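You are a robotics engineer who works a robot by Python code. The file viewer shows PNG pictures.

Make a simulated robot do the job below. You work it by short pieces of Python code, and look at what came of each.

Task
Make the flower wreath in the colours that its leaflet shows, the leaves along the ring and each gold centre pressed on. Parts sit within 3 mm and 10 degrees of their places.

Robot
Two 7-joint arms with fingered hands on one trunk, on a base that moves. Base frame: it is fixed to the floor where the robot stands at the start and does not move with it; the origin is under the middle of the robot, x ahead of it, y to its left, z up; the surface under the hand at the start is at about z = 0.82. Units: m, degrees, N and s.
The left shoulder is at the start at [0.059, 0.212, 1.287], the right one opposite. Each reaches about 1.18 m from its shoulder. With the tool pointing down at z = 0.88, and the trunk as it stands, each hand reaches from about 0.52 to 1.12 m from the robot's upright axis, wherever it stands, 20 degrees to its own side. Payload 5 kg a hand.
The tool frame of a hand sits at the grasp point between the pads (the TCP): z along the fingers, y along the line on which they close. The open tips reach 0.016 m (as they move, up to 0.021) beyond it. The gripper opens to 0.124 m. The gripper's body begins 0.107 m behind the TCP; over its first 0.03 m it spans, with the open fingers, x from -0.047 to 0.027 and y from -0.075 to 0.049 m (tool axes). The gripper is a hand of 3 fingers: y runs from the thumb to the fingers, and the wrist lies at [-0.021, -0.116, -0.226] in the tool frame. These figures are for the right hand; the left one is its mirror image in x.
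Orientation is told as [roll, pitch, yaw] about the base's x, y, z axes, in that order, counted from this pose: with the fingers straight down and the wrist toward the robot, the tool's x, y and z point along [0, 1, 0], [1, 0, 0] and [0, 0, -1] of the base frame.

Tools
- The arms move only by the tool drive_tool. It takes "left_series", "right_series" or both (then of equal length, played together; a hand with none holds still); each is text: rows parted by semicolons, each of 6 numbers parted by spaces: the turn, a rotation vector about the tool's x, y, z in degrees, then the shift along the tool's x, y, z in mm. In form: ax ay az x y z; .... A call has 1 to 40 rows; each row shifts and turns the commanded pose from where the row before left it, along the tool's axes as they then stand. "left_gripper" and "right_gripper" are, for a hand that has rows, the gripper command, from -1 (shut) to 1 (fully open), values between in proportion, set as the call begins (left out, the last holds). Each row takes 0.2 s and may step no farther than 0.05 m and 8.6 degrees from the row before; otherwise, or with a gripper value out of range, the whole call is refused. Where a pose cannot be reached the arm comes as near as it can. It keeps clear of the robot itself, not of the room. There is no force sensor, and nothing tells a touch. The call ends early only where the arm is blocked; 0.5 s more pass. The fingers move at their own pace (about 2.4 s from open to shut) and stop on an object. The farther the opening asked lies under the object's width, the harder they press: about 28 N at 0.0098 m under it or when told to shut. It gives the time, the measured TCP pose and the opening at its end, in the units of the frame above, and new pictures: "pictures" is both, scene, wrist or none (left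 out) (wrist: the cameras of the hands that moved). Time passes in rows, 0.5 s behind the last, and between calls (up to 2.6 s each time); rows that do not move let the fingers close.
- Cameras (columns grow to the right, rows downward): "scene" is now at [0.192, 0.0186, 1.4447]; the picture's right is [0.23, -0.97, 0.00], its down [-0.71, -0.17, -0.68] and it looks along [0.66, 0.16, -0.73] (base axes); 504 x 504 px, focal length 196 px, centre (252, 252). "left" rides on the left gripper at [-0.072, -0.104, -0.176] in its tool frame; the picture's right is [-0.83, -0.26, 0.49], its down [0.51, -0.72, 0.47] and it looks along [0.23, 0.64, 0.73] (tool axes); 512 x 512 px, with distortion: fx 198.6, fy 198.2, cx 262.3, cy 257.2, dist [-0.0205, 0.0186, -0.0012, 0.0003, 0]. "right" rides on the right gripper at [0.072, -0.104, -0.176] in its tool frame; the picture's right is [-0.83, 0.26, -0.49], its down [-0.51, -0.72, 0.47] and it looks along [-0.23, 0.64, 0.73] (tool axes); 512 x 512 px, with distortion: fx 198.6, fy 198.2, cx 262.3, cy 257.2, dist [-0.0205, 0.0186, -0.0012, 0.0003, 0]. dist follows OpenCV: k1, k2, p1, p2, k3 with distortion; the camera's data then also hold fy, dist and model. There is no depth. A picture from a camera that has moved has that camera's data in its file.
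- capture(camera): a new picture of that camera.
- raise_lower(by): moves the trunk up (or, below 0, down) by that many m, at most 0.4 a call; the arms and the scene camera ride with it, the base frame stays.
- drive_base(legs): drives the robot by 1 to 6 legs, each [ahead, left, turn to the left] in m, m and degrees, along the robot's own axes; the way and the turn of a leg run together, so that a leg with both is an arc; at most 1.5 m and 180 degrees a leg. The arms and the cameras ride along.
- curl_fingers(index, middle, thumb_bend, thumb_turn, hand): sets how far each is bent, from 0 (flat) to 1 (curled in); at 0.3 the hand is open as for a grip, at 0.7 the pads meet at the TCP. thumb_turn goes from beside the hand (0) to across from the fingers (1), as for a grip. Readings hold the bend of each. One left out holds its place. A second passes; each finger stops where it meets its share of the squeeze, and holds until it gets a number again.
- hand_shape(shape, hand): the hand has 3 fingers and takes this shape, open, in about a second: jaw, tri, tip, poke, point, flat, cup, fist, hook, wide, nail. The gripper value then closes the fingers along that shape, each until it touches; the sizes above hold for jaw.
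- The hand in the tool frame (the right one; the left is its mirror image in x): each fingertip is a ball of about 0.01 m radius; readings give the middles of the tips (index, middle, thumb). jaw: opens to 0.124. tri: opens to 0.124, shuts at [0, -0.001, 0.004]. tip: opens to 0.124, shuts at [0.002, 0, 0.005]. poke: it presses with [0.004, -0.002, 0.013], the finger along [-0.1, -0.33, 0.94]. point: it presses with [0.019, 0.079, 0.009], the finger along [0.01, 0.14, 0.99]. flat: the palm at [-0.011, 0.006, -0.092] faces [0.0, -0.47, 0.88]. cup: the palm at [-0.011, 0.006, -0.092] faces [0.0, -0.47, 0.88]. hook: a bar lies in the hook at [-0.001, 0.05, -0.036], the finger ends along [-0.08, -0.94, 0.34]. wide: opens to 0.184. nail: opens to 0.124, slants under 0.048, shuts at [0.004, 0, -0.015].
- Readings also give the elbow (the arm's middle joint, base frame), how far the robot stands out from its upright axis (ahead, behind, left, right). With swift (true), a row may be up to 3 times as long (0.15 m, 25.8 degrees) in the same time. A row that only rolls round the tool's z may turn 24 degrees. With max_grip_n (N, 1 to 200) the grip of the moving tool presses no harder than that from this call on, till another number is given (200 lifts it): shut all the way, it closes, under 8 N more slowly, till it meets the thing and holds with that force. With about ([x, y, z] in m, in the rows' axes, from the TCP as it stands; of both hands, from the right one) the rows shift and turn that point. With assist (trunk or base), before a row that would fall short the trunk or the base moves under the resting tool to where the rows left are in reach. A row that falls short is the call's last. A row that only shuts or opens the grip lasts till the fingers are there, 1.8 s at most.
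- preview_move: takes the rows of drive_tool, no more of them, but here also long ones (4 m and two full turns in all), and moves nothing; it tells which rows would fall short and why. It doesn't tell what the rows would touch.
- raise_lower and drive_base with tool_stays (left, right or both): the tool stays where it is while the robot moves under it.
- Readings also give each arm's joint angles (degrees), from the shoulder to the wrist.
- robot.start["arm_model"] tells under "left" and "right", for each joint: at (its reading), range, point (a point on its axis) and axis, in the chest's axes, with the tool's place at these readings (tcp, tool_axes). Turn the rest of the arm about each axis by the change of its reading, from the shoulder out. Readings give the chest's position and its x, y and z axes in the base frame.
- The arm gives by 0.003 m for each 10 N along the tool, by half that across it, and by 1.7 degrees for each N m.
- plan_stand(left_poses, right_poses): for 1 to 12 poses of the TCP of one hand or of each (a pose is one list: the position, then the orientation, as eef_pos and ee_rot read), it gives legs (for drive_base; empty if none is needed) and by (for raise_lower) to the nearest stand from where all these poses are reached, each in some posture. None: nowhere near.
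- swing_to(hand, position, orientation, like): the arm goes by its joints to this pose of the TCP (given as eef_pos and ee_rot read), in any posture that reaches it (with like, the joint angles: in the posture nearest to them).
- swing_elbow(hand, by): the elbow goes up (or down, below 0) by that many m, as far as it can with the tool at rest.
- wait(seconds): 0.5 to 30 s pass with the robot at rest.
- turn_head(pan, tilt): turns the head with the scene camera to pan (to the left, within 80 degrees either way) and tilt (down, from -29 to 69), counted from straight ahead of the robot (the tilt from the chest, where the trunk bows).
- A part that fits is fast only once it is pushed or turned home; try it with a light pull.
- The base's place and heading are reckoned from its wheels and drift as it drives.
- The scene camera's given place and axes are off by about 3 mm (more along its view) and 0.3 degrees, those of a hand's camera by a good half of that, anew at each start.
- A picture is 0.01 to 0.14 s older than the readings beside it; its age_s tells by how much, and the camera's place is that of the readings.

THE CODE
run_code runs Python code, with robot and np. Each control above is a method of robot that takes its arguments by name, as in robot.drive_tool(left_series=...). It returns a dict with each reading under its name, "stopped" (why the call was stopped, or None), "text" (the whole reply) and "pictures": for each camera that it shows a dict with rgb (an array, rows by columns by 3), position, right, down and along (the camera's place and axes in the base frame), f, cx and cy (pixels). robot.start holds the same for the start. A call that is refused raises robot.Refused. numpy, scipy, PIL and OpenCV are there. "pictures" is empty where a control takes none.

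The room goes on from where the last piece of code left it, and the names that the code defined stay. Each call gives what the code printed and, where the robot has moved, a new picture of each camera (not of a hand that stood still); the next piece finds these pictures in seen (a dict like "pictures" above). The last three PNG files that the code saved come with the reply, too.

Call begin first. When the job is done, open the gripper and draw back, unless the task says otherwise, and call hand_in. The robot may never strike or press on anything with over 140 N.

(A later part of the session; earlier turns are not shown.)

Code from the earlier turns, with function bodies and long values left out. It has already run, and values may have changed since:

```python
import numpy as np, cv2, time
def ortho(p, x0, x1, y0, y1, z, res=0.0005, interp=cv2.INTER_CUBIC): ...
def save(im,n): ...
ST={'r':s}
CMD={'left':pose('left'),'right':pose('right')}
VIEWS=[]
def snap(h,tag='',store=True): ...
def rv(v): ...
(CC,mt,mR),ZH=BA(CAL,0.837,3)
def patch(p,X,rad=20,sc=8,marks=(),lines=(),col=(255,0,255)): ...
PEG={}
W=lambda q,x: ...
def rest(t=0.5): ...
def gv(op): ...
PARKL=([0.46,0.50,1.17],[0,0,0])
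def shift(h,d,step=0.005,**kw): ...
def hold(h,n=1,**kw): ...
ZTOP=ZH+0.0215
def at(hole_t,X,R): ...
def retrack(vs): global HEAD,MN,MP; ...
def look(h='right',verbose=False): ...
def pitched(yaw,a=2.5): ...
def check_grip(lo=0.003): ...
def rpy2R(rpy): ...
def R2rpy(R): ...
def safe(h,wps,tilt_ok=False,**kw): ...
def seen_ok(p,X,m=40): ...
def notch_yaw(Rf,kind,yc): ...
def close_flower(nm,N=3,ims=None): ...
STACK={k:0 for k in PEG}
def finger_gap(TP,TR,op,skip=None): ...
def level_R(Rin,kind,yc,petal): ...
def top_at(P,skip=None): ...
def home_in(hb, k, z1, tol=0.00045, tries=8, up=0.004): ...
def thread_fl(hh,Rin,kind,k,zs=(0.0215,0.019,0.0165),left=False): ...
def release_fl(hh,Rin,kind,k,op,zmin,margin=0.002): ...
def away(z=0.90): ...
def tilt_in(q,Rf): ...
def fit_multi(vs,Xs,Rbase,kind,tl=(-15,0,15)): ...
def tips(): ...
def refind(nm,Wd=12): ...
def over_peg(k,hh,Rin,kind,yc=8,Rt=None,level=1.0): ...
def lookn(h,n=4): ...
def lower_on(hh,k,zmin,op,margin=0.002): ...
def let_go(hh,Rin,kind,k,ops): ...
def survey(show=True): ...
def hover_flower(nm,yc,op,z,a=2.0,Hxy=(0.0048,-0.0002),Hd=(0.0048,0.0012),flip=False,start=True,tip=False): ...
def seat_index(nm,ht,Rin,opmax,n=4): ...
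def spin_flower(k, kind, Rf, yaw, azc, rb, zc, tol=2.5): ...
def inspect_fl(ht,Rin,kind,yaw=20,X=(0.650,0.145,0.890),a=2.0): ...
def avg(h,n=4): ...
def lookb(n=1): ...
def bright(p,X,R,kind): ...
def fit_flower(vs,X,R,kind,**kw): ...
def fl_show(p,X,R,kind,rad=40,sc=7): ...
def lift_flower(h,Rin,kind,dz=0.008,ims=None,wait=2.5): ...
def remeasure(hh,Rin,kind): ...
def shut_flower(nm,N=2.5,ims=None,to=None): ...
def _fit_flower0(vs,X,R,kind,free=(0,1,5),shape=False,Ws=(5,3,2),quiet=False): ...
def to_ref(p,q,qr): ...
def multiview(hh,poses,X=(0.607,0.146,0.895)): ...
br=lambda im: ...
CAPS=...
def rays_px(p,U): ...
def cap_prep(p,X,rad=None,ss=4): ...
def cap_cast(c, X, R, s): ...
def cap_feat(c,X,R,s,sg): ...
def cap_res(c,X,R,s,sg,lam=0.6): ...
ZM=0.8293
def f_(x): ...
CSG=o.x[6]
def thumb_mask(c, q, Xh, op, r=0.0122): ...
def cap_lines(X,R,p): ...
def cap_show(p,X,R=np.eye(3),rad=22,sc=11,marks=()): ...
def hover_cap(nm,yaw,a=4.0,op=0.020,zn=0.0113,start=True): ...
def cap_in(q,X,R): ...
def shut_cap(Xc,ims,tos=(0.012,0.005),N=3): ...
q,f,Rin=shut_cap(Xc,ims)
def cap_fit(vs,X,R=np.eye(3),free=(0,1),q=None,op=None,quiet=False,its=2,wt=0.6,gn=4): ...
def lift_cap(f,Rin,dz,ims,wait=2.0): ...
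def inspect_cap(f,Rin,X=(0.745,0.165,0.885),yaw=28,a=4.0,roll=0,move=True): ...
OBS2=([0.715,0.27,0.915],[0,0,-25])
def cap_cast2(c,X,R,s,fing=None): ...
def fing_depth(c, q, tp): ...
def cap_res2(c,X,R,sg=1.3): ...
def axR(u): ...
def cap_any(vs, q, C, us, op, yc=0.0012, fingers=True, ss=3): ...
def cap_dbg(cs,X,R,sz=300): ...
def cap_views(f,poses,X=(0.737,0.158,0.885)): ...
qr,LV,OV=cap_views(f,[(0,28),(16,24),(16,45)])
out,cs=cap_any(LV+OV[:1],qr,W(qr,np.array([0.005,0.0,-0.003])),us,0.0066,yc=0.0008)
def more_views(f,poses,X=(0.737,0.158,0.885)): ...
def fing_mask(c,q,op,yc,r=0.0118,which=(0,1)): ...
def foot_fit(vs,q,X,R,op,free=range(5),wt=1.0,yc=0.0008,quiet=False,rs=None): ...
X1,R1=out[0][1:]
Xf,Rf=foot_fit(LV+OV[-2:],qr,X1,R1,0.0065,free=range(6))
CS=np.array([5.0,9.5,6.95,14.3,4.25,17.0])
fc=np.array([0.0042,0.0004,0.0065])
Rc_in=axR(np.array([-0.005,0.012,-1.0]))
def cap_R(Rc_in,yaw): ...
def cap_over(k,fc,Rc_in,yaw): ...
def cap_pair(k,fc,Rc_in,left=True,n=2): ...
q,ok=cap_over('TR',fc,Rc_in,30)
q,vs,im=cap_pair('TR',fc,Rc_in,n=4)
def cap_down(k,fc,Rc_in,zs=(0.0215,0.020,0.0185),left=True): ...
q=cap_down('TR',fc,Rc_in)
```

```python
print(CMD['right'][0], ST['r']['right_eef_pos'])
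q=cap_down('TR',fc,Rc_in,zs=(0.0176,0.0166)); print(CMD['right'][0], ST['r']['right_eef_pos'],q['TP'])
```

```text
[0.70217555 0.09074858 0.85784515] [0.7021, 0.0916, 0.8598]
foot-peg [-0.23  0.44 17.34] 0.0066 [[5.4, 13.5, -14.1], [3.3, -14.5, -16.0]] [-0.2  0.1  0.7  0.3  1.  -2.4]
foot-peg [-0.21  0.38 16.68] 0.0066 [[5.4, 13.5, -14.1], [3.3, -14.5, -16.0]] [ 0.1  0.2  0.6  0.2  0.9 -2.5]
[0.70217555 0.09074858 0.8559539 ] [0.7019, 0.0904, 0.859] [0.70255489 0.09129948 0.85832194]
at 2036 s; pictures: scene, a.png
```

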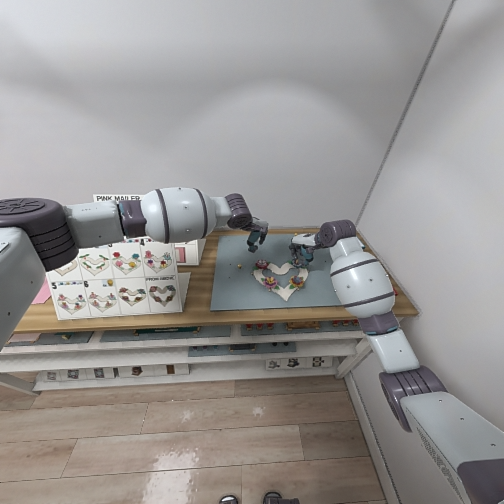

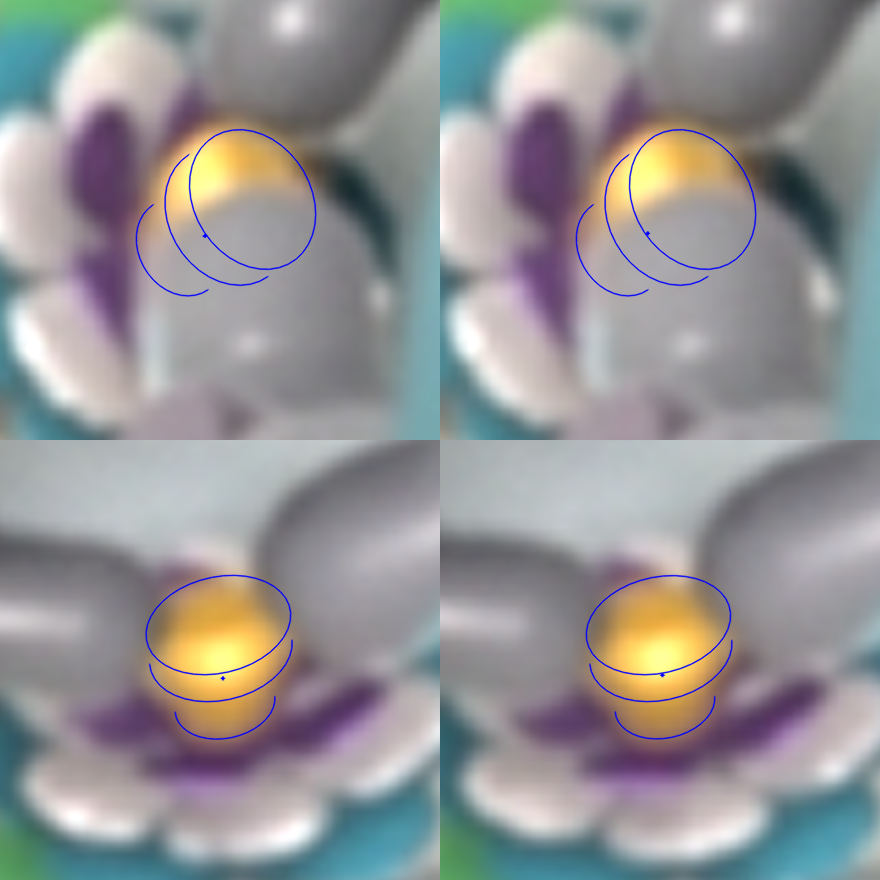

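```python
ims=[]; f0=tips().copy()
for i in range(3):
    shift('right',[0,0,-0.0009],0.001); rest()
    q,vs,im=cap_pair('TR',fc,Rc_in,True,3); ims.append(im); print('   cmd-actual %.1f'%((CMD['right'][0][2]-q['TP'][2])*1000))
    if np.abs(tips()-f0).max()>1.5: break
save(np.hstack(ims),'a.png')
```

```text
foot-peg [ 0.07 -0.09 16.75] 0.0071 [[5.4, 13.5, -14.1], [3.4, -15.3, -17.4]] [ 0.2  0.   0.6 -0.1  0.9 -2.8]
   cmd-actual -3.3
foot-peg [ 0.09 -0.11 16.75] 0.0071 [[5.4, 13.5, -14.1], [3.4, -15.3, -17.4]] [ 0.3  0.   0.6 -0.1  1.  -2.8]
   cmd-actual -4.2
foot-peg [ 0.09 -0.11 16.75] 0.0071 [[5.4, 13.5, -14.1], [3.4, -15.3, -17.4]] [ 0.3  0.   0.5 -0.1  1.  -2.8]
   cmd-actual -5.1
at 2038 s; pictures: scene, a.png
```

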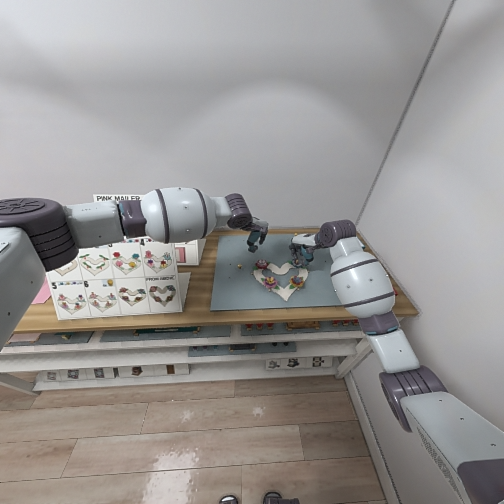

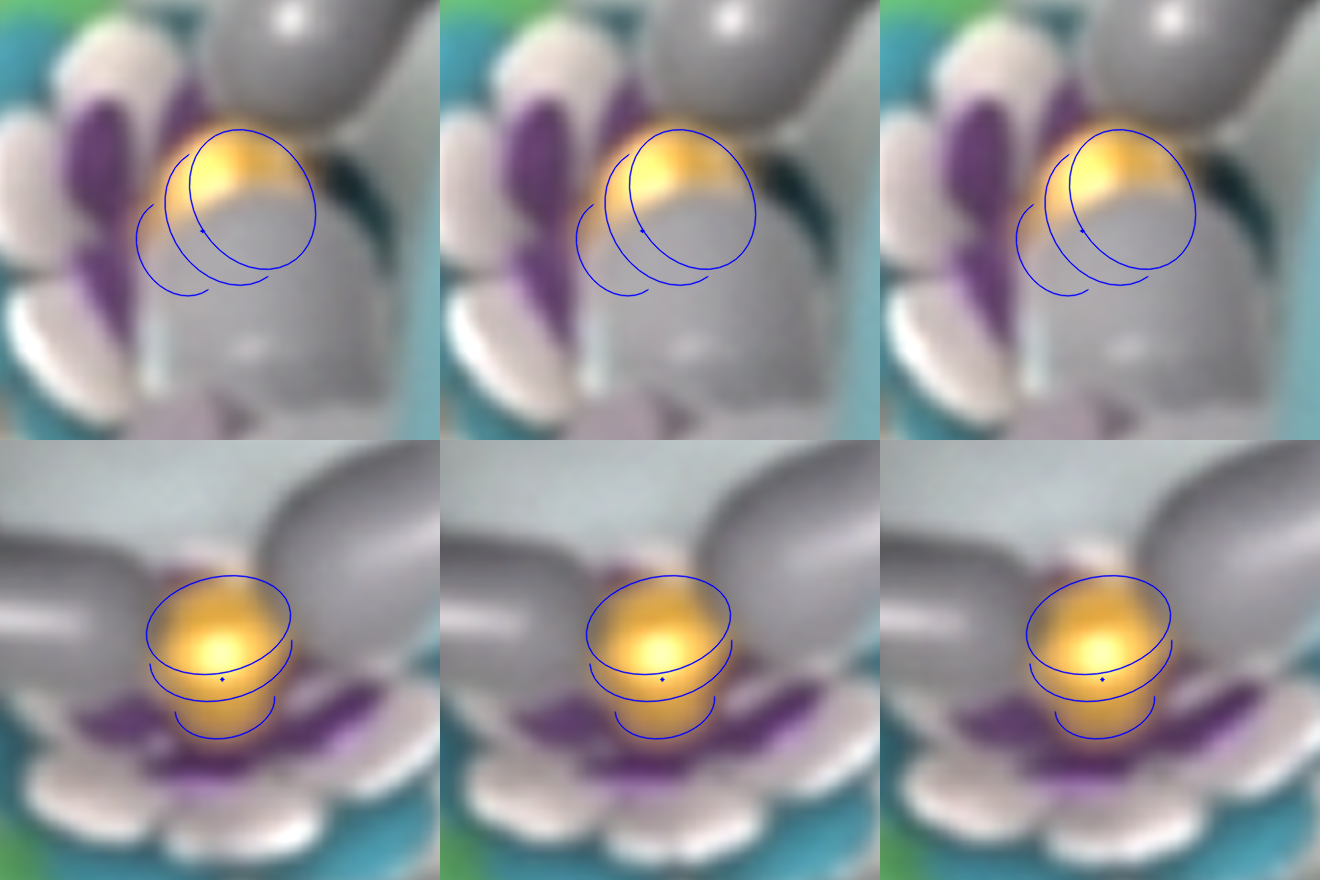

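```python
def lpatch(l,k,rad=45,sc=6): return br(patch(l,PEG[k]+[0,0,0.018],rad,sc))
lA=lookn('left',3); ims=[lpatch(lA,'TR')]; LL=[lA]
for dz in (0.003,0.002,0.002,0.0015):
    shift('right',[0,0,dz],0.001); rest()
    l=lookn('left',3); LL.append(l); l2=dict(lA); l2['rgb']=l['rgb']; ims.append(lpatch(l2,'TR'))
    q=look(); print(CMD['right'][0][2].round(4),ST['r']['right_eef_pos'],'foot-peg',((W(q,fc)-PEG['TR'])*1000).round(2),'left fit',l['dx'].round(1),tips().round(1).tolist())
save(np.hstack([ims[0],ims[2],ims[3],ims[4]]),'a.png')
```

```text
!! fit right 187 0.14 [ 0.6 -0.5  0.2  0.5  1.  -4.7]
0.8563 [0.7024, 0.0911, 0.8592] foot-peg [ 0.5  -0.07 17.23] left fit [ 0.2 -1.  -0.5  0.6 -0.5 -1.9] [[5.4, 13.5, -14.1], [2.9, -15.3, -16.2]]
  !! fit right 186 0.12 [ 0.3 -0.6 -0.1  0.8  1.4 -3.8]
0.8583 [0.7026, 0.0919, 0.8604] foot-peg [-0.12 -0.05 18.01] left fit [ 0.6 -0.9 -1.2  1.2 -0.8 -1.6] [[5.4, 13.5, -14.1], [2.9, -15.3, -16.2]]
  !! fit right 184 0.27 [ 1.  -0.6 -0.2  1.2  1.3 -4.8]
0.8603 [0.7016, 0.0913, 0.8612] foot-peg [-0.3   0.33 19.21] left fit [ 0.6 -1.6 -2.1  1.9 -1.1 -1.9] [[5.4, 13.5, -14.1], [2.9, -15.3, -16.2]]
  !! fit right 182 0.43 [-0.1 -0.6 -0.4  0.5  1.2 -4. ]
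0.8618 [0.7022, 0.0927, 0.8618] foot-peg [-0.46  0.72 20.96] left fit [ 0.4 -1.5 -2.8  2.4 -1.1 -1.5] [[5.4, 13.5, -14.1], [2.9, -15.3, -16.2]]
at 2043 s; pictures: scene, right
```

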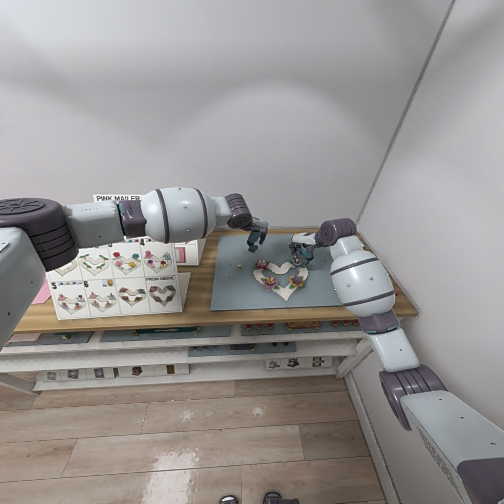

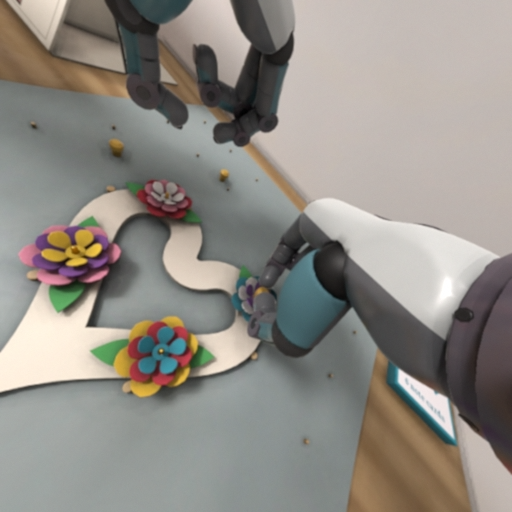

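```python
A=LL[0]['rgb'].astype(float); B=LL[-1]['rgb'].astype(float)
crop=lambda I:cv2.resize(np.clip(I[160:420,280:512],0,255).astype(np.uint8),None,fx=3,fy=3,interpolation=cv2.INTER_CUBIC)
save(np.vstack([np.hstack([crop(A*1.3),crop(B*1.3),crop(128+2*(B-A))]),np.hstack([cv2.resize(i,(696,696)) for i in (ims[0],ims[3],ims[4])])]),'c.png')
```

```text
at 2043 s; pictures: none, as the robot has not moved
```

```python
import os,glob
print(os.getcwd(), [(p,os.path.getsize(p),os.path.getmtime(p)) for p in glob.glob('*.png')][-8:])
```

```text
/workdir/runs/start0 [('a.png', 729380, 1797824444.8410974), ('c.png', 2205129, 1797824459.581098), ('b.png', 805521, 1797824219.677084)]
at 2043 s; pictures: none, as the robot has not moved
```

View /workdir/runs/start0/c.png

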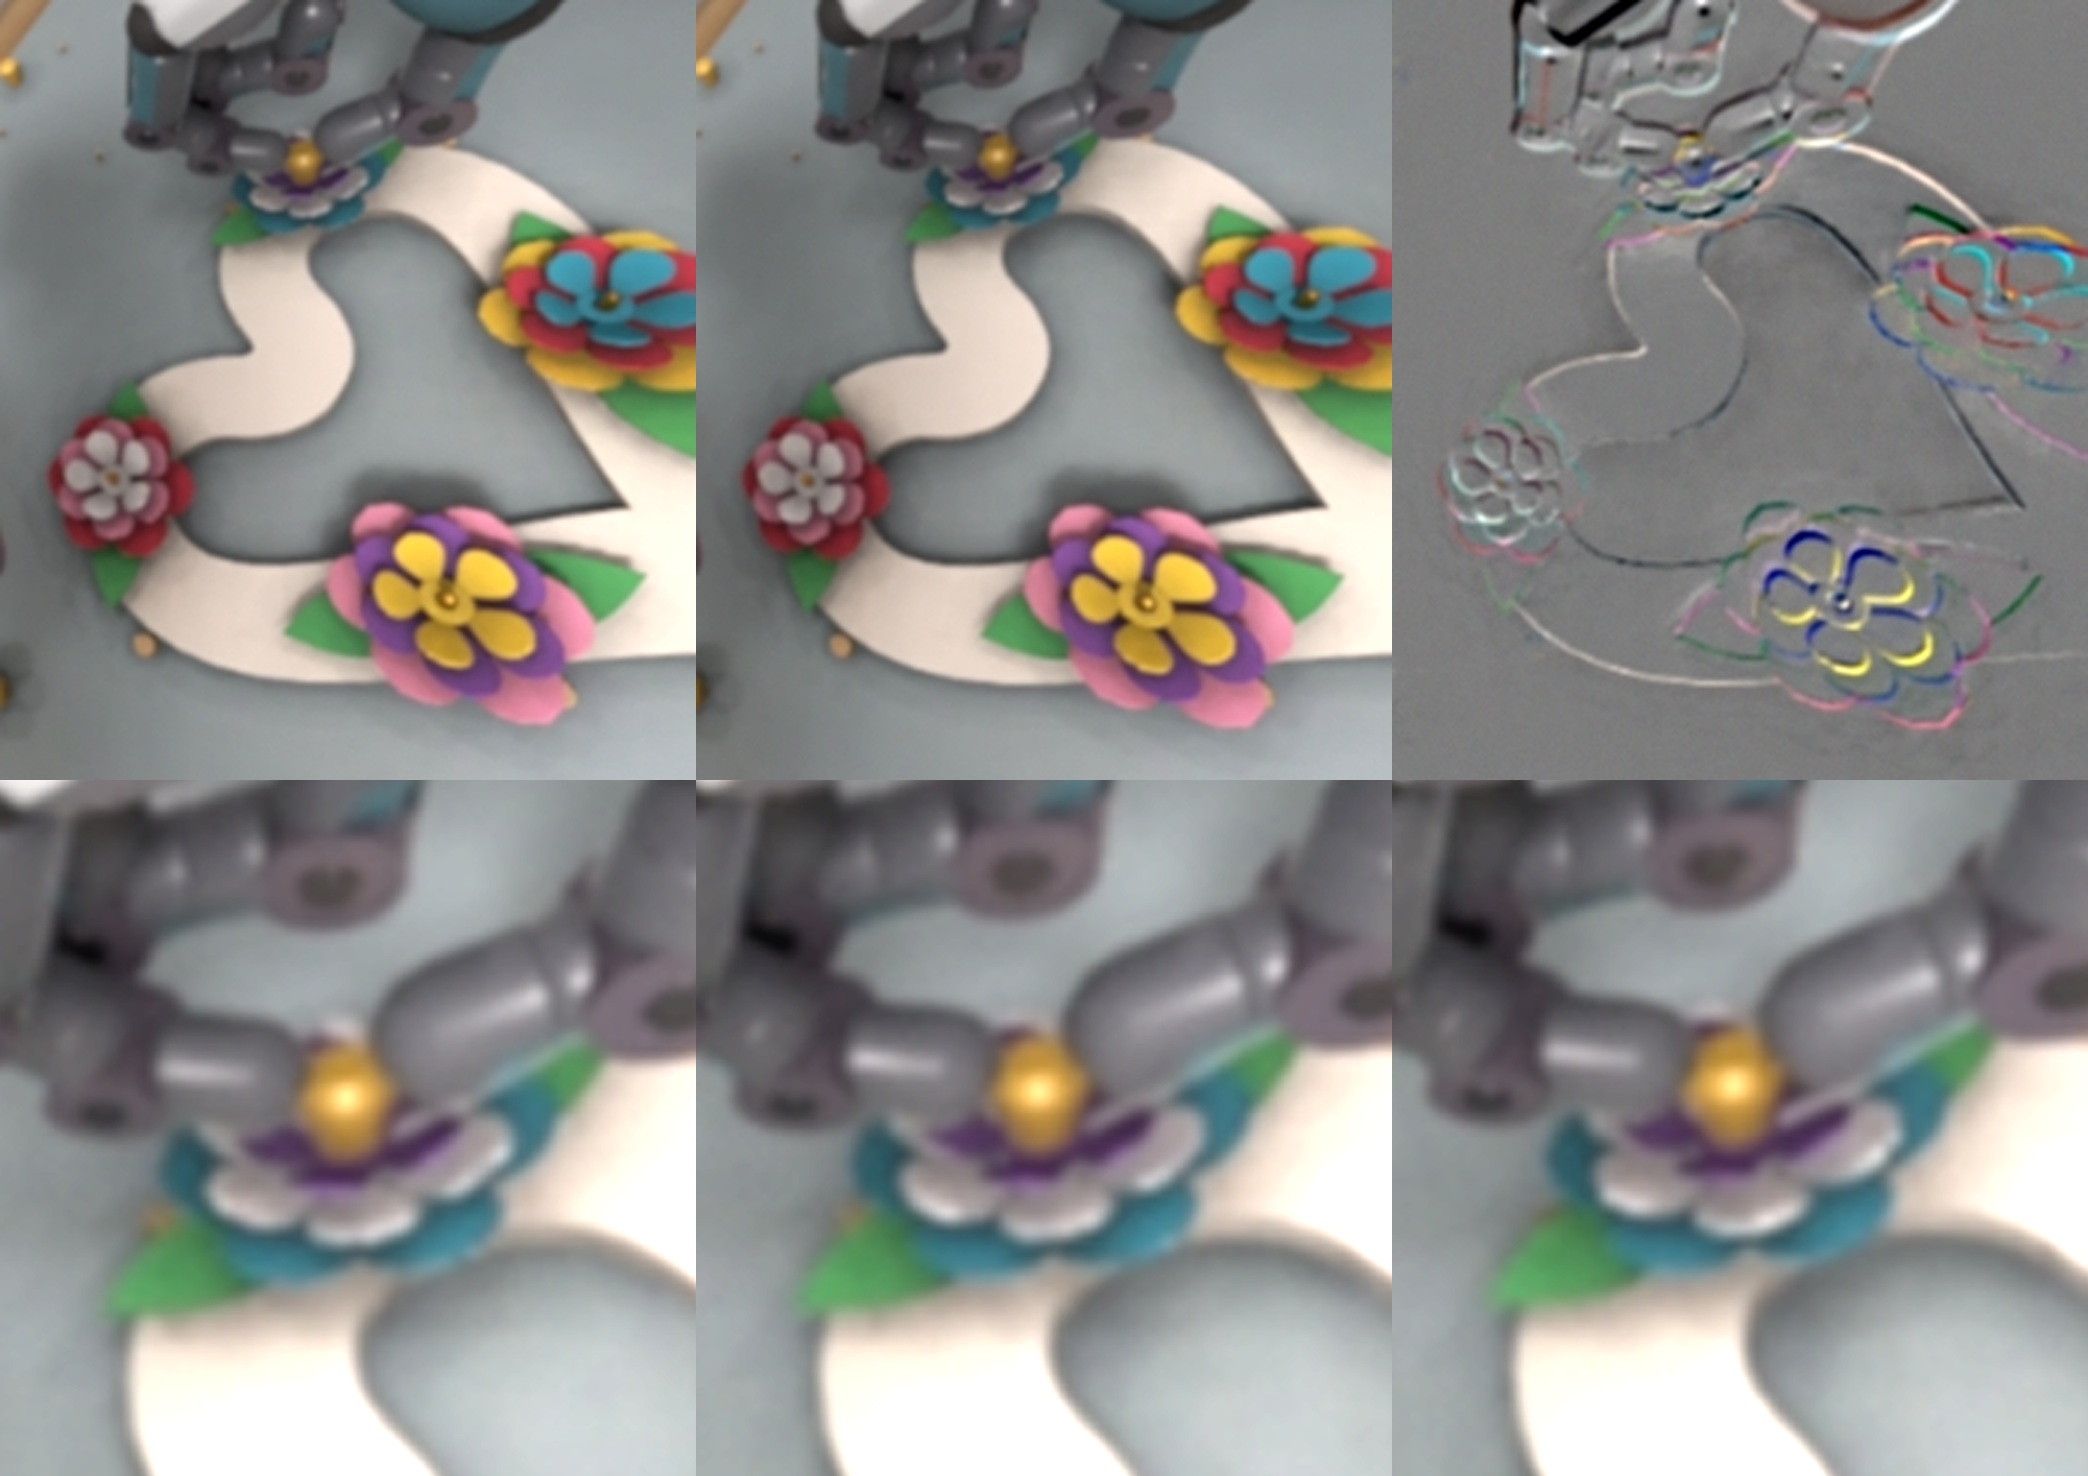

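```python
shift('right',[0,0,0.8552-CMD['right'][0][2]],0.001); rest()
q=look(); print('foot-peg',((W(q,fc)-PEG['TR'])*1000).round(2),q['med'])
def cap_release(k):
    hold('right',1,right_gripper=gv(0.020)); rest(1.6); print('op',ST['r']['right_opening'])
    if ST['r']['right_opening']<0.015: raise RuntimeError('not open')
    shift('right',[0,0,0.008],0.002); rest(); q=look(); print('ring after lift',q['n'],round(q['med'],2),q['dx'].round(1))
    if q['med']>0.2: raise RuntimeError('ring disturbed?')
    STACK[k]=4; shift('right',[0,0,0.015],0.005); p,Rc=CMD['right']; safe('right',[(np.r_[p[:2],0.905],Rc,0.02)],quiet=True); rest()
cap_release('TR')
safe('right',[([0.68,0.02,0.905],[0,0,25],0.03)],quiet=True); rest(0.6)
snap('right'); snap('left'); retrack(VIEWS[-2:])
q=lookn('right'); l=lookn('left')
Xs=PEG['TR']+[0,0,0.016]
save(np.hstack([cap_show(p,Xs,np.eye(3),30,10) for p in (q,l)]),'a.png')
```

```text
!! fit right 187 0.11 [ 0.4 -1.1  1.1 -0.1  1.2 -4. ]
foot-peg [ 0.23 -0.17 16.86] 0.10523104440298037
op 0.0199
  !! fit right 185 0.11 [-0.4 -0.5 -0.5 -0.5  1.2 -4.5]
ring after lift 185 0.11 [-0.4 -0.5 -0.5 -0.5  1.2 -4.5]
ring moved [0.54 0.43] [[-1.4, -0.3], [-0.1, 0.6]] heading 7.11
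at 2055 s; pictures: scene, right, a.png
```

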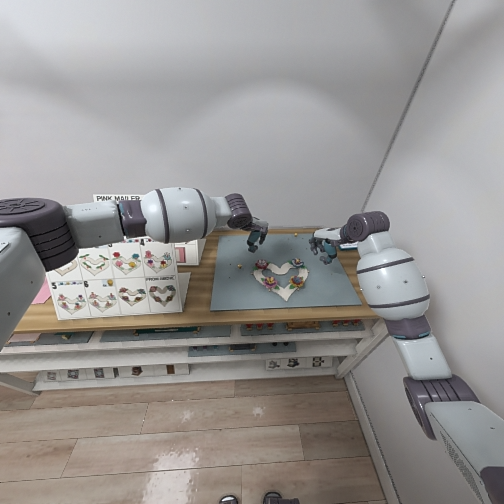

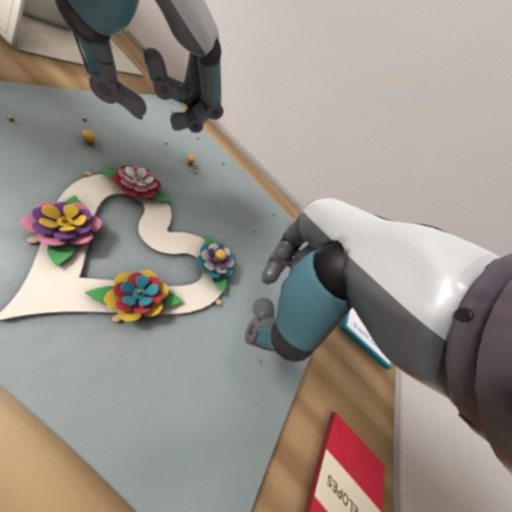

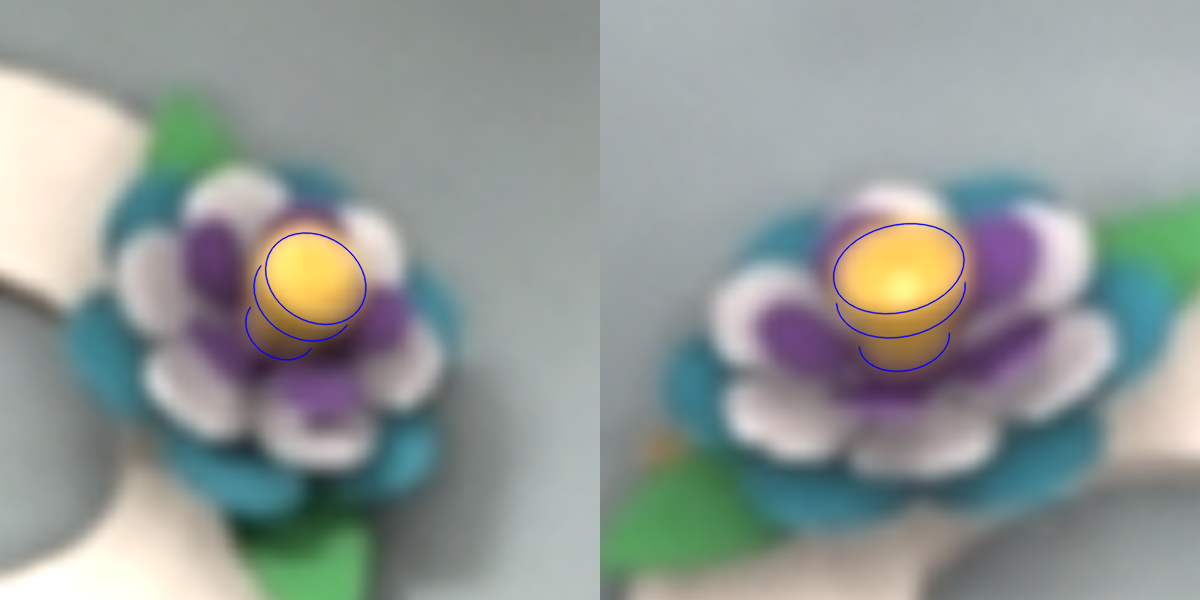

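```python
def park_left2(): safe('left',[([0.70,0.29,0.95],[0,0,-25]),([0.58,0.33,1.02],[0,0,-15]),([0.48,0.40,1.17],[0,0,0]),PARKL],chunk=3,quiet=True)
Xc,_=cap_fit([q,l],np.r_[CAPS['b'],ZM]); CAPS['b']=Xc[:2]
park_left2()
Rt=pitched(-45,4.0)
safe('right',[([0.78,0.06,0.915],pitched(-10,4),0.04),([0.86,0.08,0.915],Rt,0.04)],grip=gv(0.020)); rest(0.8)
q=lookb(3); print(q['n'])
Xc,_=cap_fit([q],np.r_[CAPS['c'],ZM],its=3)
im=ortho(q,0.86,1.06,-0.02,0.18,0.826,res=0.0004)
save(np.hstack([im[:484],cap_show(q,Xc)]),'a.png')
```

```text
cap foot [797.16 282.36 829.3 ] lean x/y deg [0. 0.] rms 1.5 sd [0.11 0.09]
right at [0.8594, 0.079, 0.9155] [-0.2, -3.9, -45.2] op 0.0201 j [70.5, 9.4, -19.4, 69.2, -15.2, -93.8, 58.8] gaps 0.268 0.098 0.292
0
cap foot [919.12  77.83 829.3 ] lean x/y deg [0. 0.] rms 1.4 sd [0.07 0.08]
at 2068 s; pictures: scene, right, left, a.png
```

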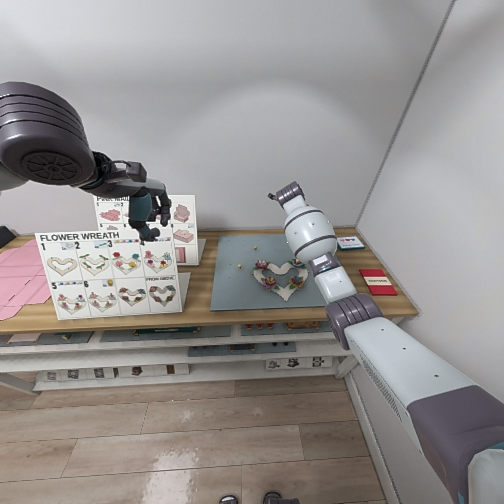

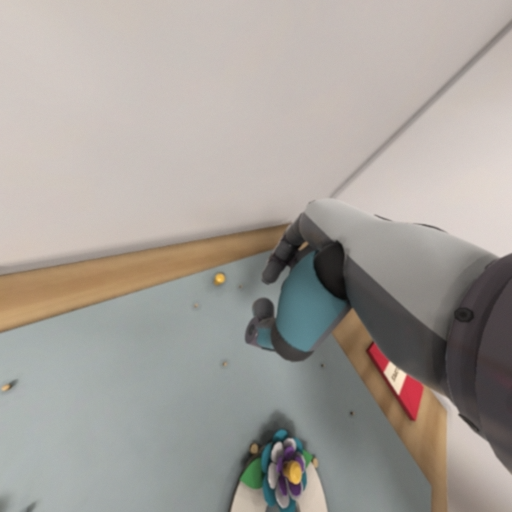

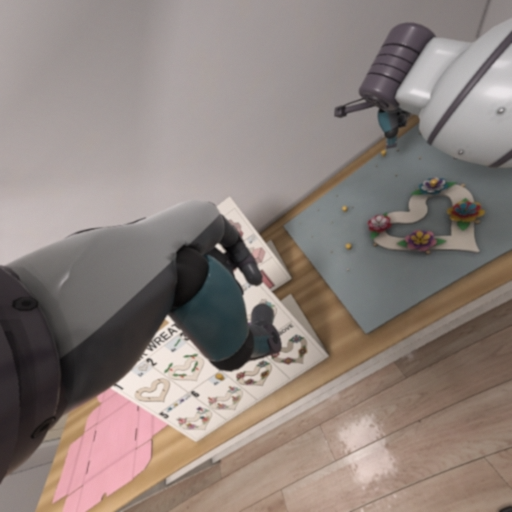

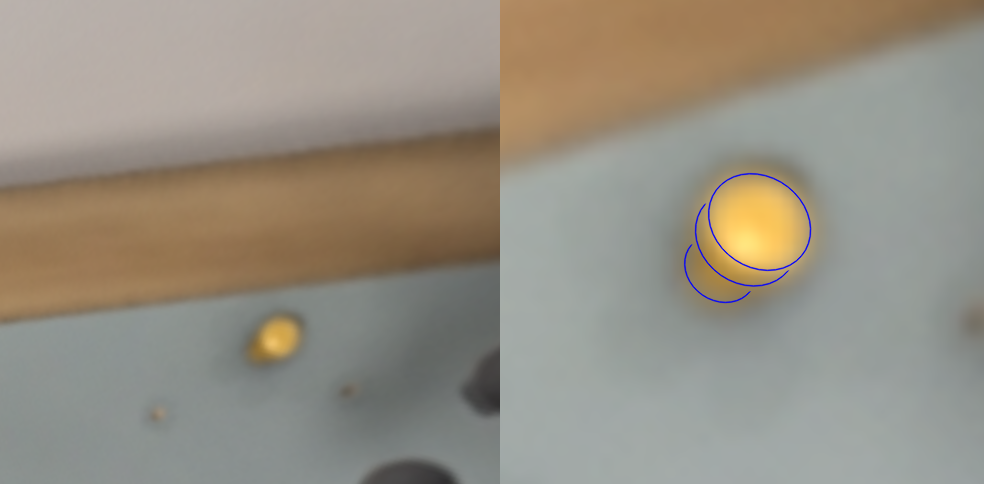

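```python
CAPS['c']=Xc[:2]
q,Xc,ims=hover_cap('c',-45,a=2.0)
```

```text
right at [0.9142, 0.0764, 0.882] [-0.2, -1.9, -45.1] op 0.0201 j [77.3, 7.0, -18.6, 50.9, -14.5, -83.6, 60.1] gaps 0.283 0.124 0.307
cap foot [919.44  77.56 829.3 ] lean x/y deg [0. 0.] rms 2.0 sd [0.08 0.12]
0 axis in tool [4.8 0.9] nail h 35.0 rms 1.9 | 0 axis in tool [3.5 2.1] nail h 27.0 rms 1.6 | 0 axis in tool [4.5 1.4] nail h 21.1 rms 1.8 | 0 axis in tool [4.6 1.5] nail h 15.7 rms 1.8 | 0 axis in tool [4.5 1.6] nail h 14.0 rms 2.2 | 0 axis in tool [4.2 0.9] nail h 11.0 rms 2.4 | 
 0.0201 [0.915, 0.0763, 0.8345] [[5.5, 19.5, -13.4], [2.3, -20.9, -17.1]]
at 2080 s; pictures: scene, right, a.png
```

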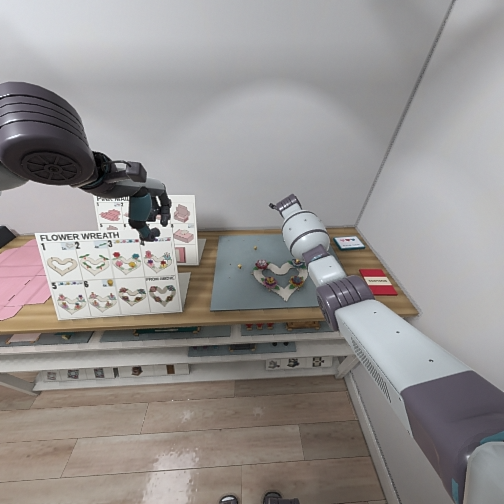

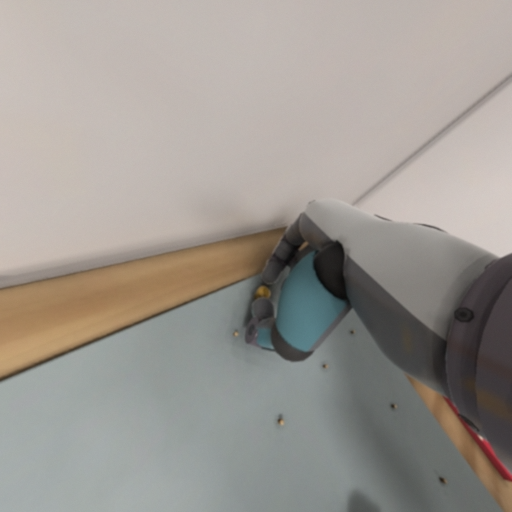

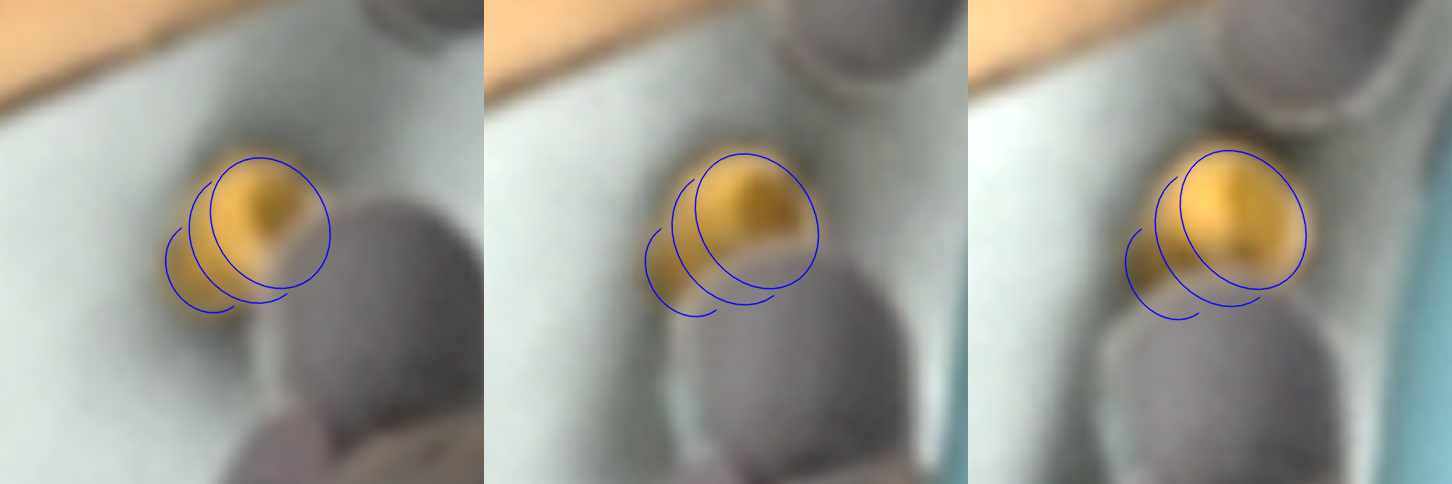

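```python
q,f,Rin=shut_cap(Xc,ims)
q=lift_cap(np.array([0.0042,0.0007,0.0057]),Rc_in,0.005,ims,3.0)
```

```text
cap foot [918.5   78.67 829.32] lean x/y deg [ 1.2 -3.2] rms 2.1 sd [0.18 0.29 0.71 0.56]
op 0.0128 [[6.2, 15.1, -13.9], [2.3, -16.8, -16.7]] foot in tool [4.5 0.2 5. ] head in tool [ 4.2  1.3 -7. ] lean [ 3.1 -1.4]
cap foot [919.5   77.81 829.44] lean x/y deg [-9.2  1.8] rms 2.0 sd [0.36 0.6  1.03 0.9 ]
op 0.0075 [[6.0, 12.7, -14.7], [3.2, -15.0, -17.1]] foot in tool [4.4 2.3 5.6] head in tool [ 3.3  1.1 -6.3] lean [-7.8 -5.2]
cap foot [920.49  77.78 833.4 ] lean x/y deg [-4.7 -1.2] rms 1.2 sd [0.22 0.48 0.67 0.51]
op 0.0073 head in tool [ 4.2  0.5 -6.3] foot [5.1 0.6 5.7] lean [-2.5 -4.2]
at 2089 s; pictures: scene, right, a.png
```

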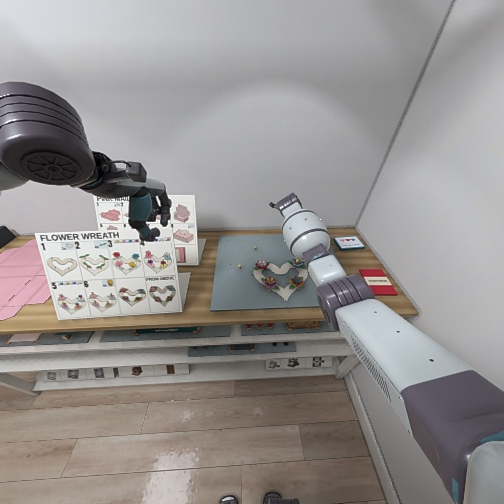

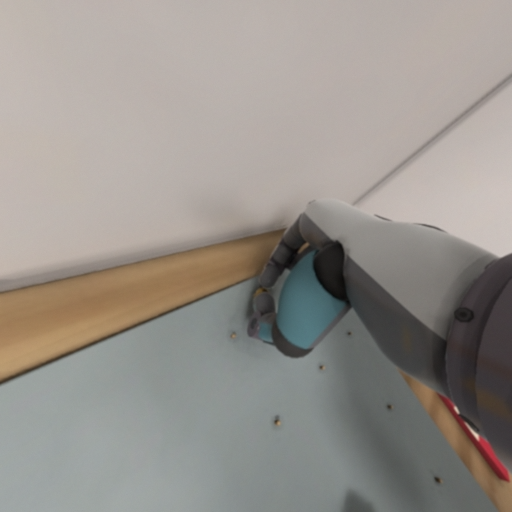

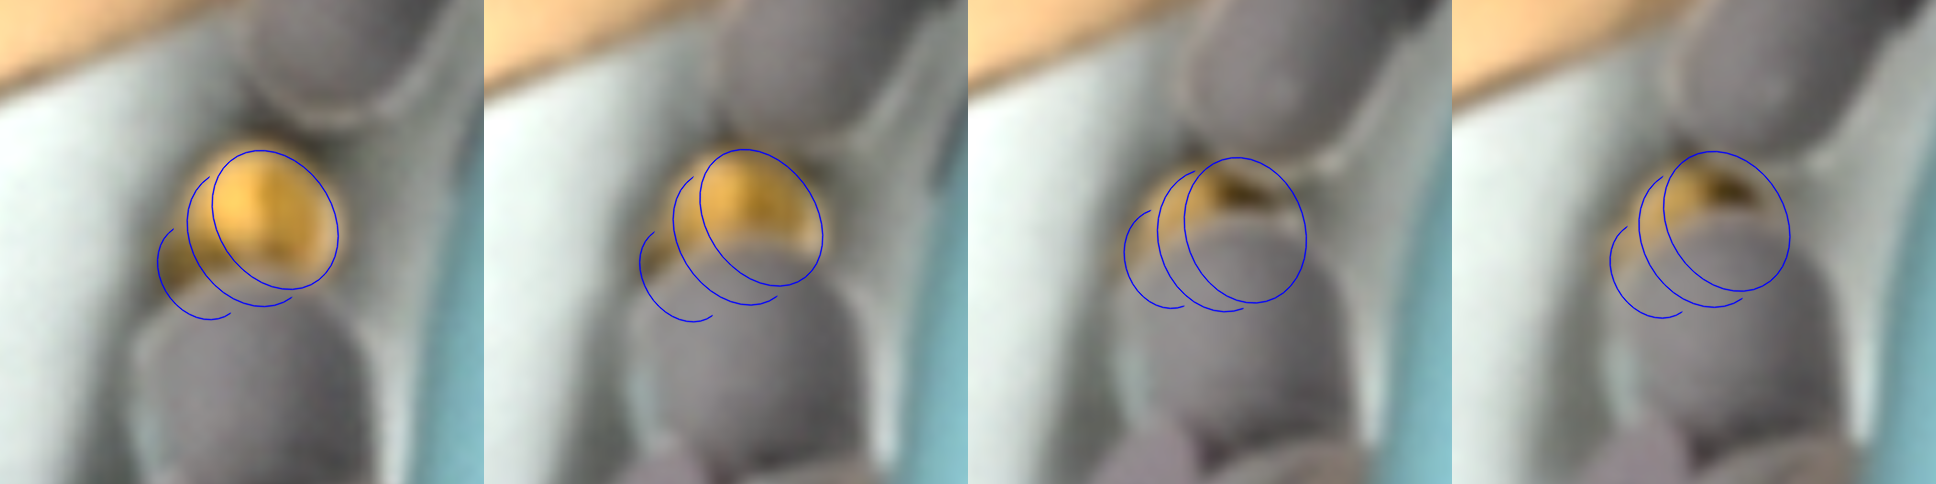

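```python
def left_obs2():
    if CMD['left'][0][2]>1.1: safe('left',[([0.48,0.40,1.17],[0,0,0]),([0.58,0.32,1.02],[0,0,-15]),([0.69,0.28,0.94],[0,0,-25])],chunk=3,quiet=True)
    if np.linalg.norm(CMD['left'][0]-OBS2[0])>0.005: safe('left',[OBS2])
def measure_cap(f0,R0in):
    global qr,LV,OV
    qr,LV,OV=cap_views(f0,[(16,2),(16,32),(16,62),(0,32)])
    op=ST['r']['right_opening']; X,R=W(qr,f0),qr['TR']@R0in
    X,R=foot_fit(LV+OV[-2:],qr,X,R,op,quiet=True)
    Xa,Ra=foot_fit(LV,qr,X,R,op); X,R=foot_fit(LV+OV[-2:],qr,X,R,op)
    save(np.vstack([np.hstack([cap_show(p,X,R,14,14) for p in V]) for V in (LV,OV)]),'b.png')
    return cap_in(qr,0.6*X+0.4*Xa,R)
p,Rc=CMD['right']; Rt=pitched(28,4)
safe('right',[(np.r_[p[:2],0.862],Rc,0.008),([0.86,0.11,0.88],pitched(-25,4),0.025),(at(fc,(0.77,0.15,0.887),Rt),Rt,0.025)],quiet=True); check_grip(0.0045)
left_obs2()
snap('right'); snap('left')
fc2,Rc2=measure_cap(fc,Rc_in); print(fc2)
```

```text
left at [0.7163, 0.2673, 0.916] [0.1, -0.3, -24.9] op 0.0233 j [106.9, 25.2, -99.0, 87.4, 60.1, -48.1, 43.0] gaps 0.146 0.217 0.034
16 2 155 160 0.09 0.07 0.0073 [[6.0, 12.7, -14.7], [3.0, -14.8, -15.5]]
16 32 168 162 0.08 0.07 0.0072 [[6.0, 12.7, -14.7], [3.0, -14.8, -15.5]]
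16 62 179 166 0.09 0.07 0.0072 [[6.0, 12.7, -14.7], [3.0, -14.8, -15.5]]
0 32 160 160 0.09 0.06 0.0072 [[6.0, 12.7, -14.7], [3.0, -14.8, -15.5]]
foot in tool [4.23 0.27 6.73] axis [-0.05   0.002 -0.999] drs 0.0 rms 1.6 sd [0.12 0.14 0.18 0.18 0.18]
foot in tool [4.74 0.15 6.37] axis [-0.058  0.021 -0.998] drs 0.0 rms 1.9 sd [0.14 0.12 0.14 0.16 0.2 ]
[0.00453476 0.00019946 0.00651125]
at 2114 s; pictures: scene, right, left, b.png
```

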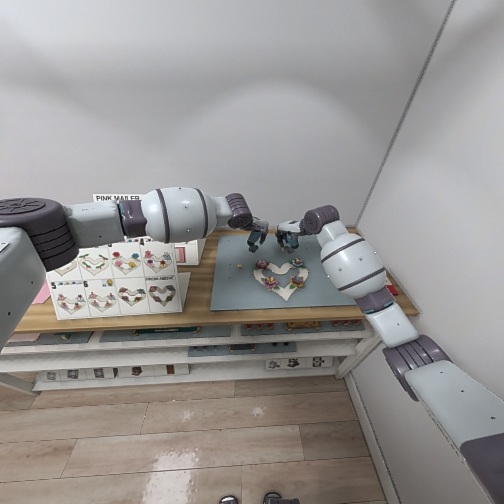

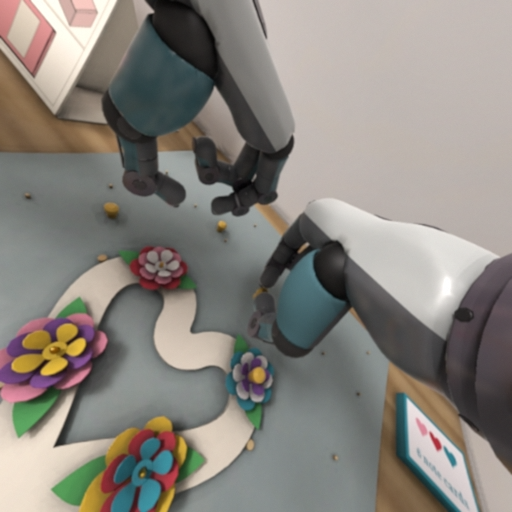

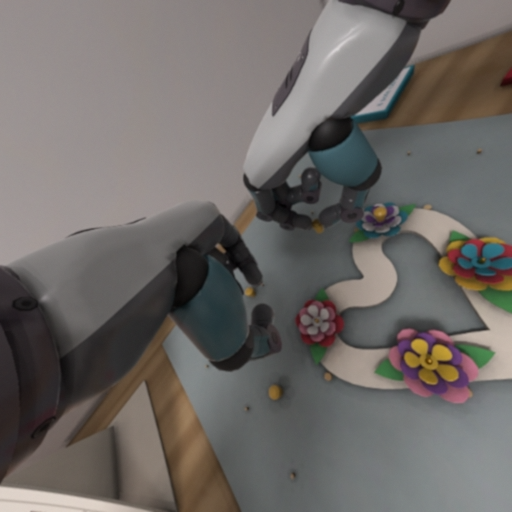

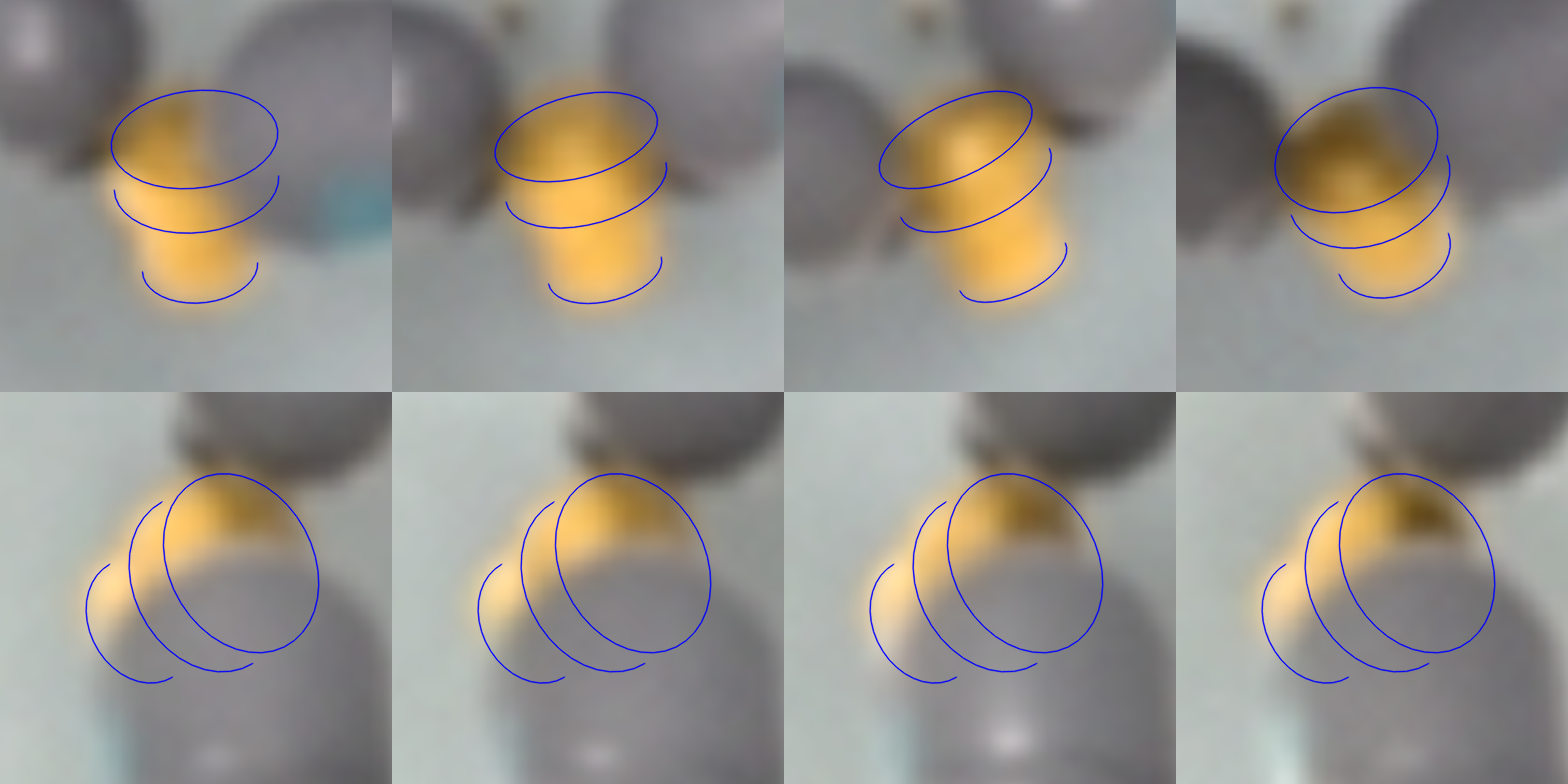

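```python
snap('right'); snap('left'); retrack(VIEWS[-2:])
q,ok=cap_over('BR',fc2,Rc2,20); print(ok)
q,vs,im0=cap_pair('BR',fc2,Rc2,n=4); save(np.hstack([im0,np.vstack([br(patch(p,W(q,fc2)+[0,0,0.008],20,11)) for p in vs])]),'b.png')
```

```text
ring moved [ 0.05 -0.05] [[0.4, 0.8], [1.0, -0.5]] heading 7.11
hand [-3.3 -1.2 20. ]
tuck 0.105 -> 0.174
[[-0.4, 0.2, 30.5], [-0.5, -0.8, 28.9], [0.5, -0.7, 28.0], [0.5, 0.3, 27.2], [-0.7, 0.2, 26.0], [-0.6, 0.2, 24.1], [0.4, 0.2, 23.1]]
[[0.8, 0.4, 26.8], [-0.4, 0.3, 25.6], [0.7, 0.3, 24.7], [0.7, 0.4, 23.6]]
[[-0.8, -0.5, 27.6], [-0.8, -0.5, 26.5], [0.0, 0.5, 25.5], [-0.4, -0.1, 24.4], [-0.4, 0.0, 23.1]]
True
foot-peg [ 3.900e-01 -2.000e-02  2.306e+01] 0.0072 [[6.0, 12.7, -14.7], [3.0, -14.8, -15.5]] [ 1.2 -0.1  0.7  0.3 -0.3  0.1]
at 2140 s; pictures: scene, right, b.png
```

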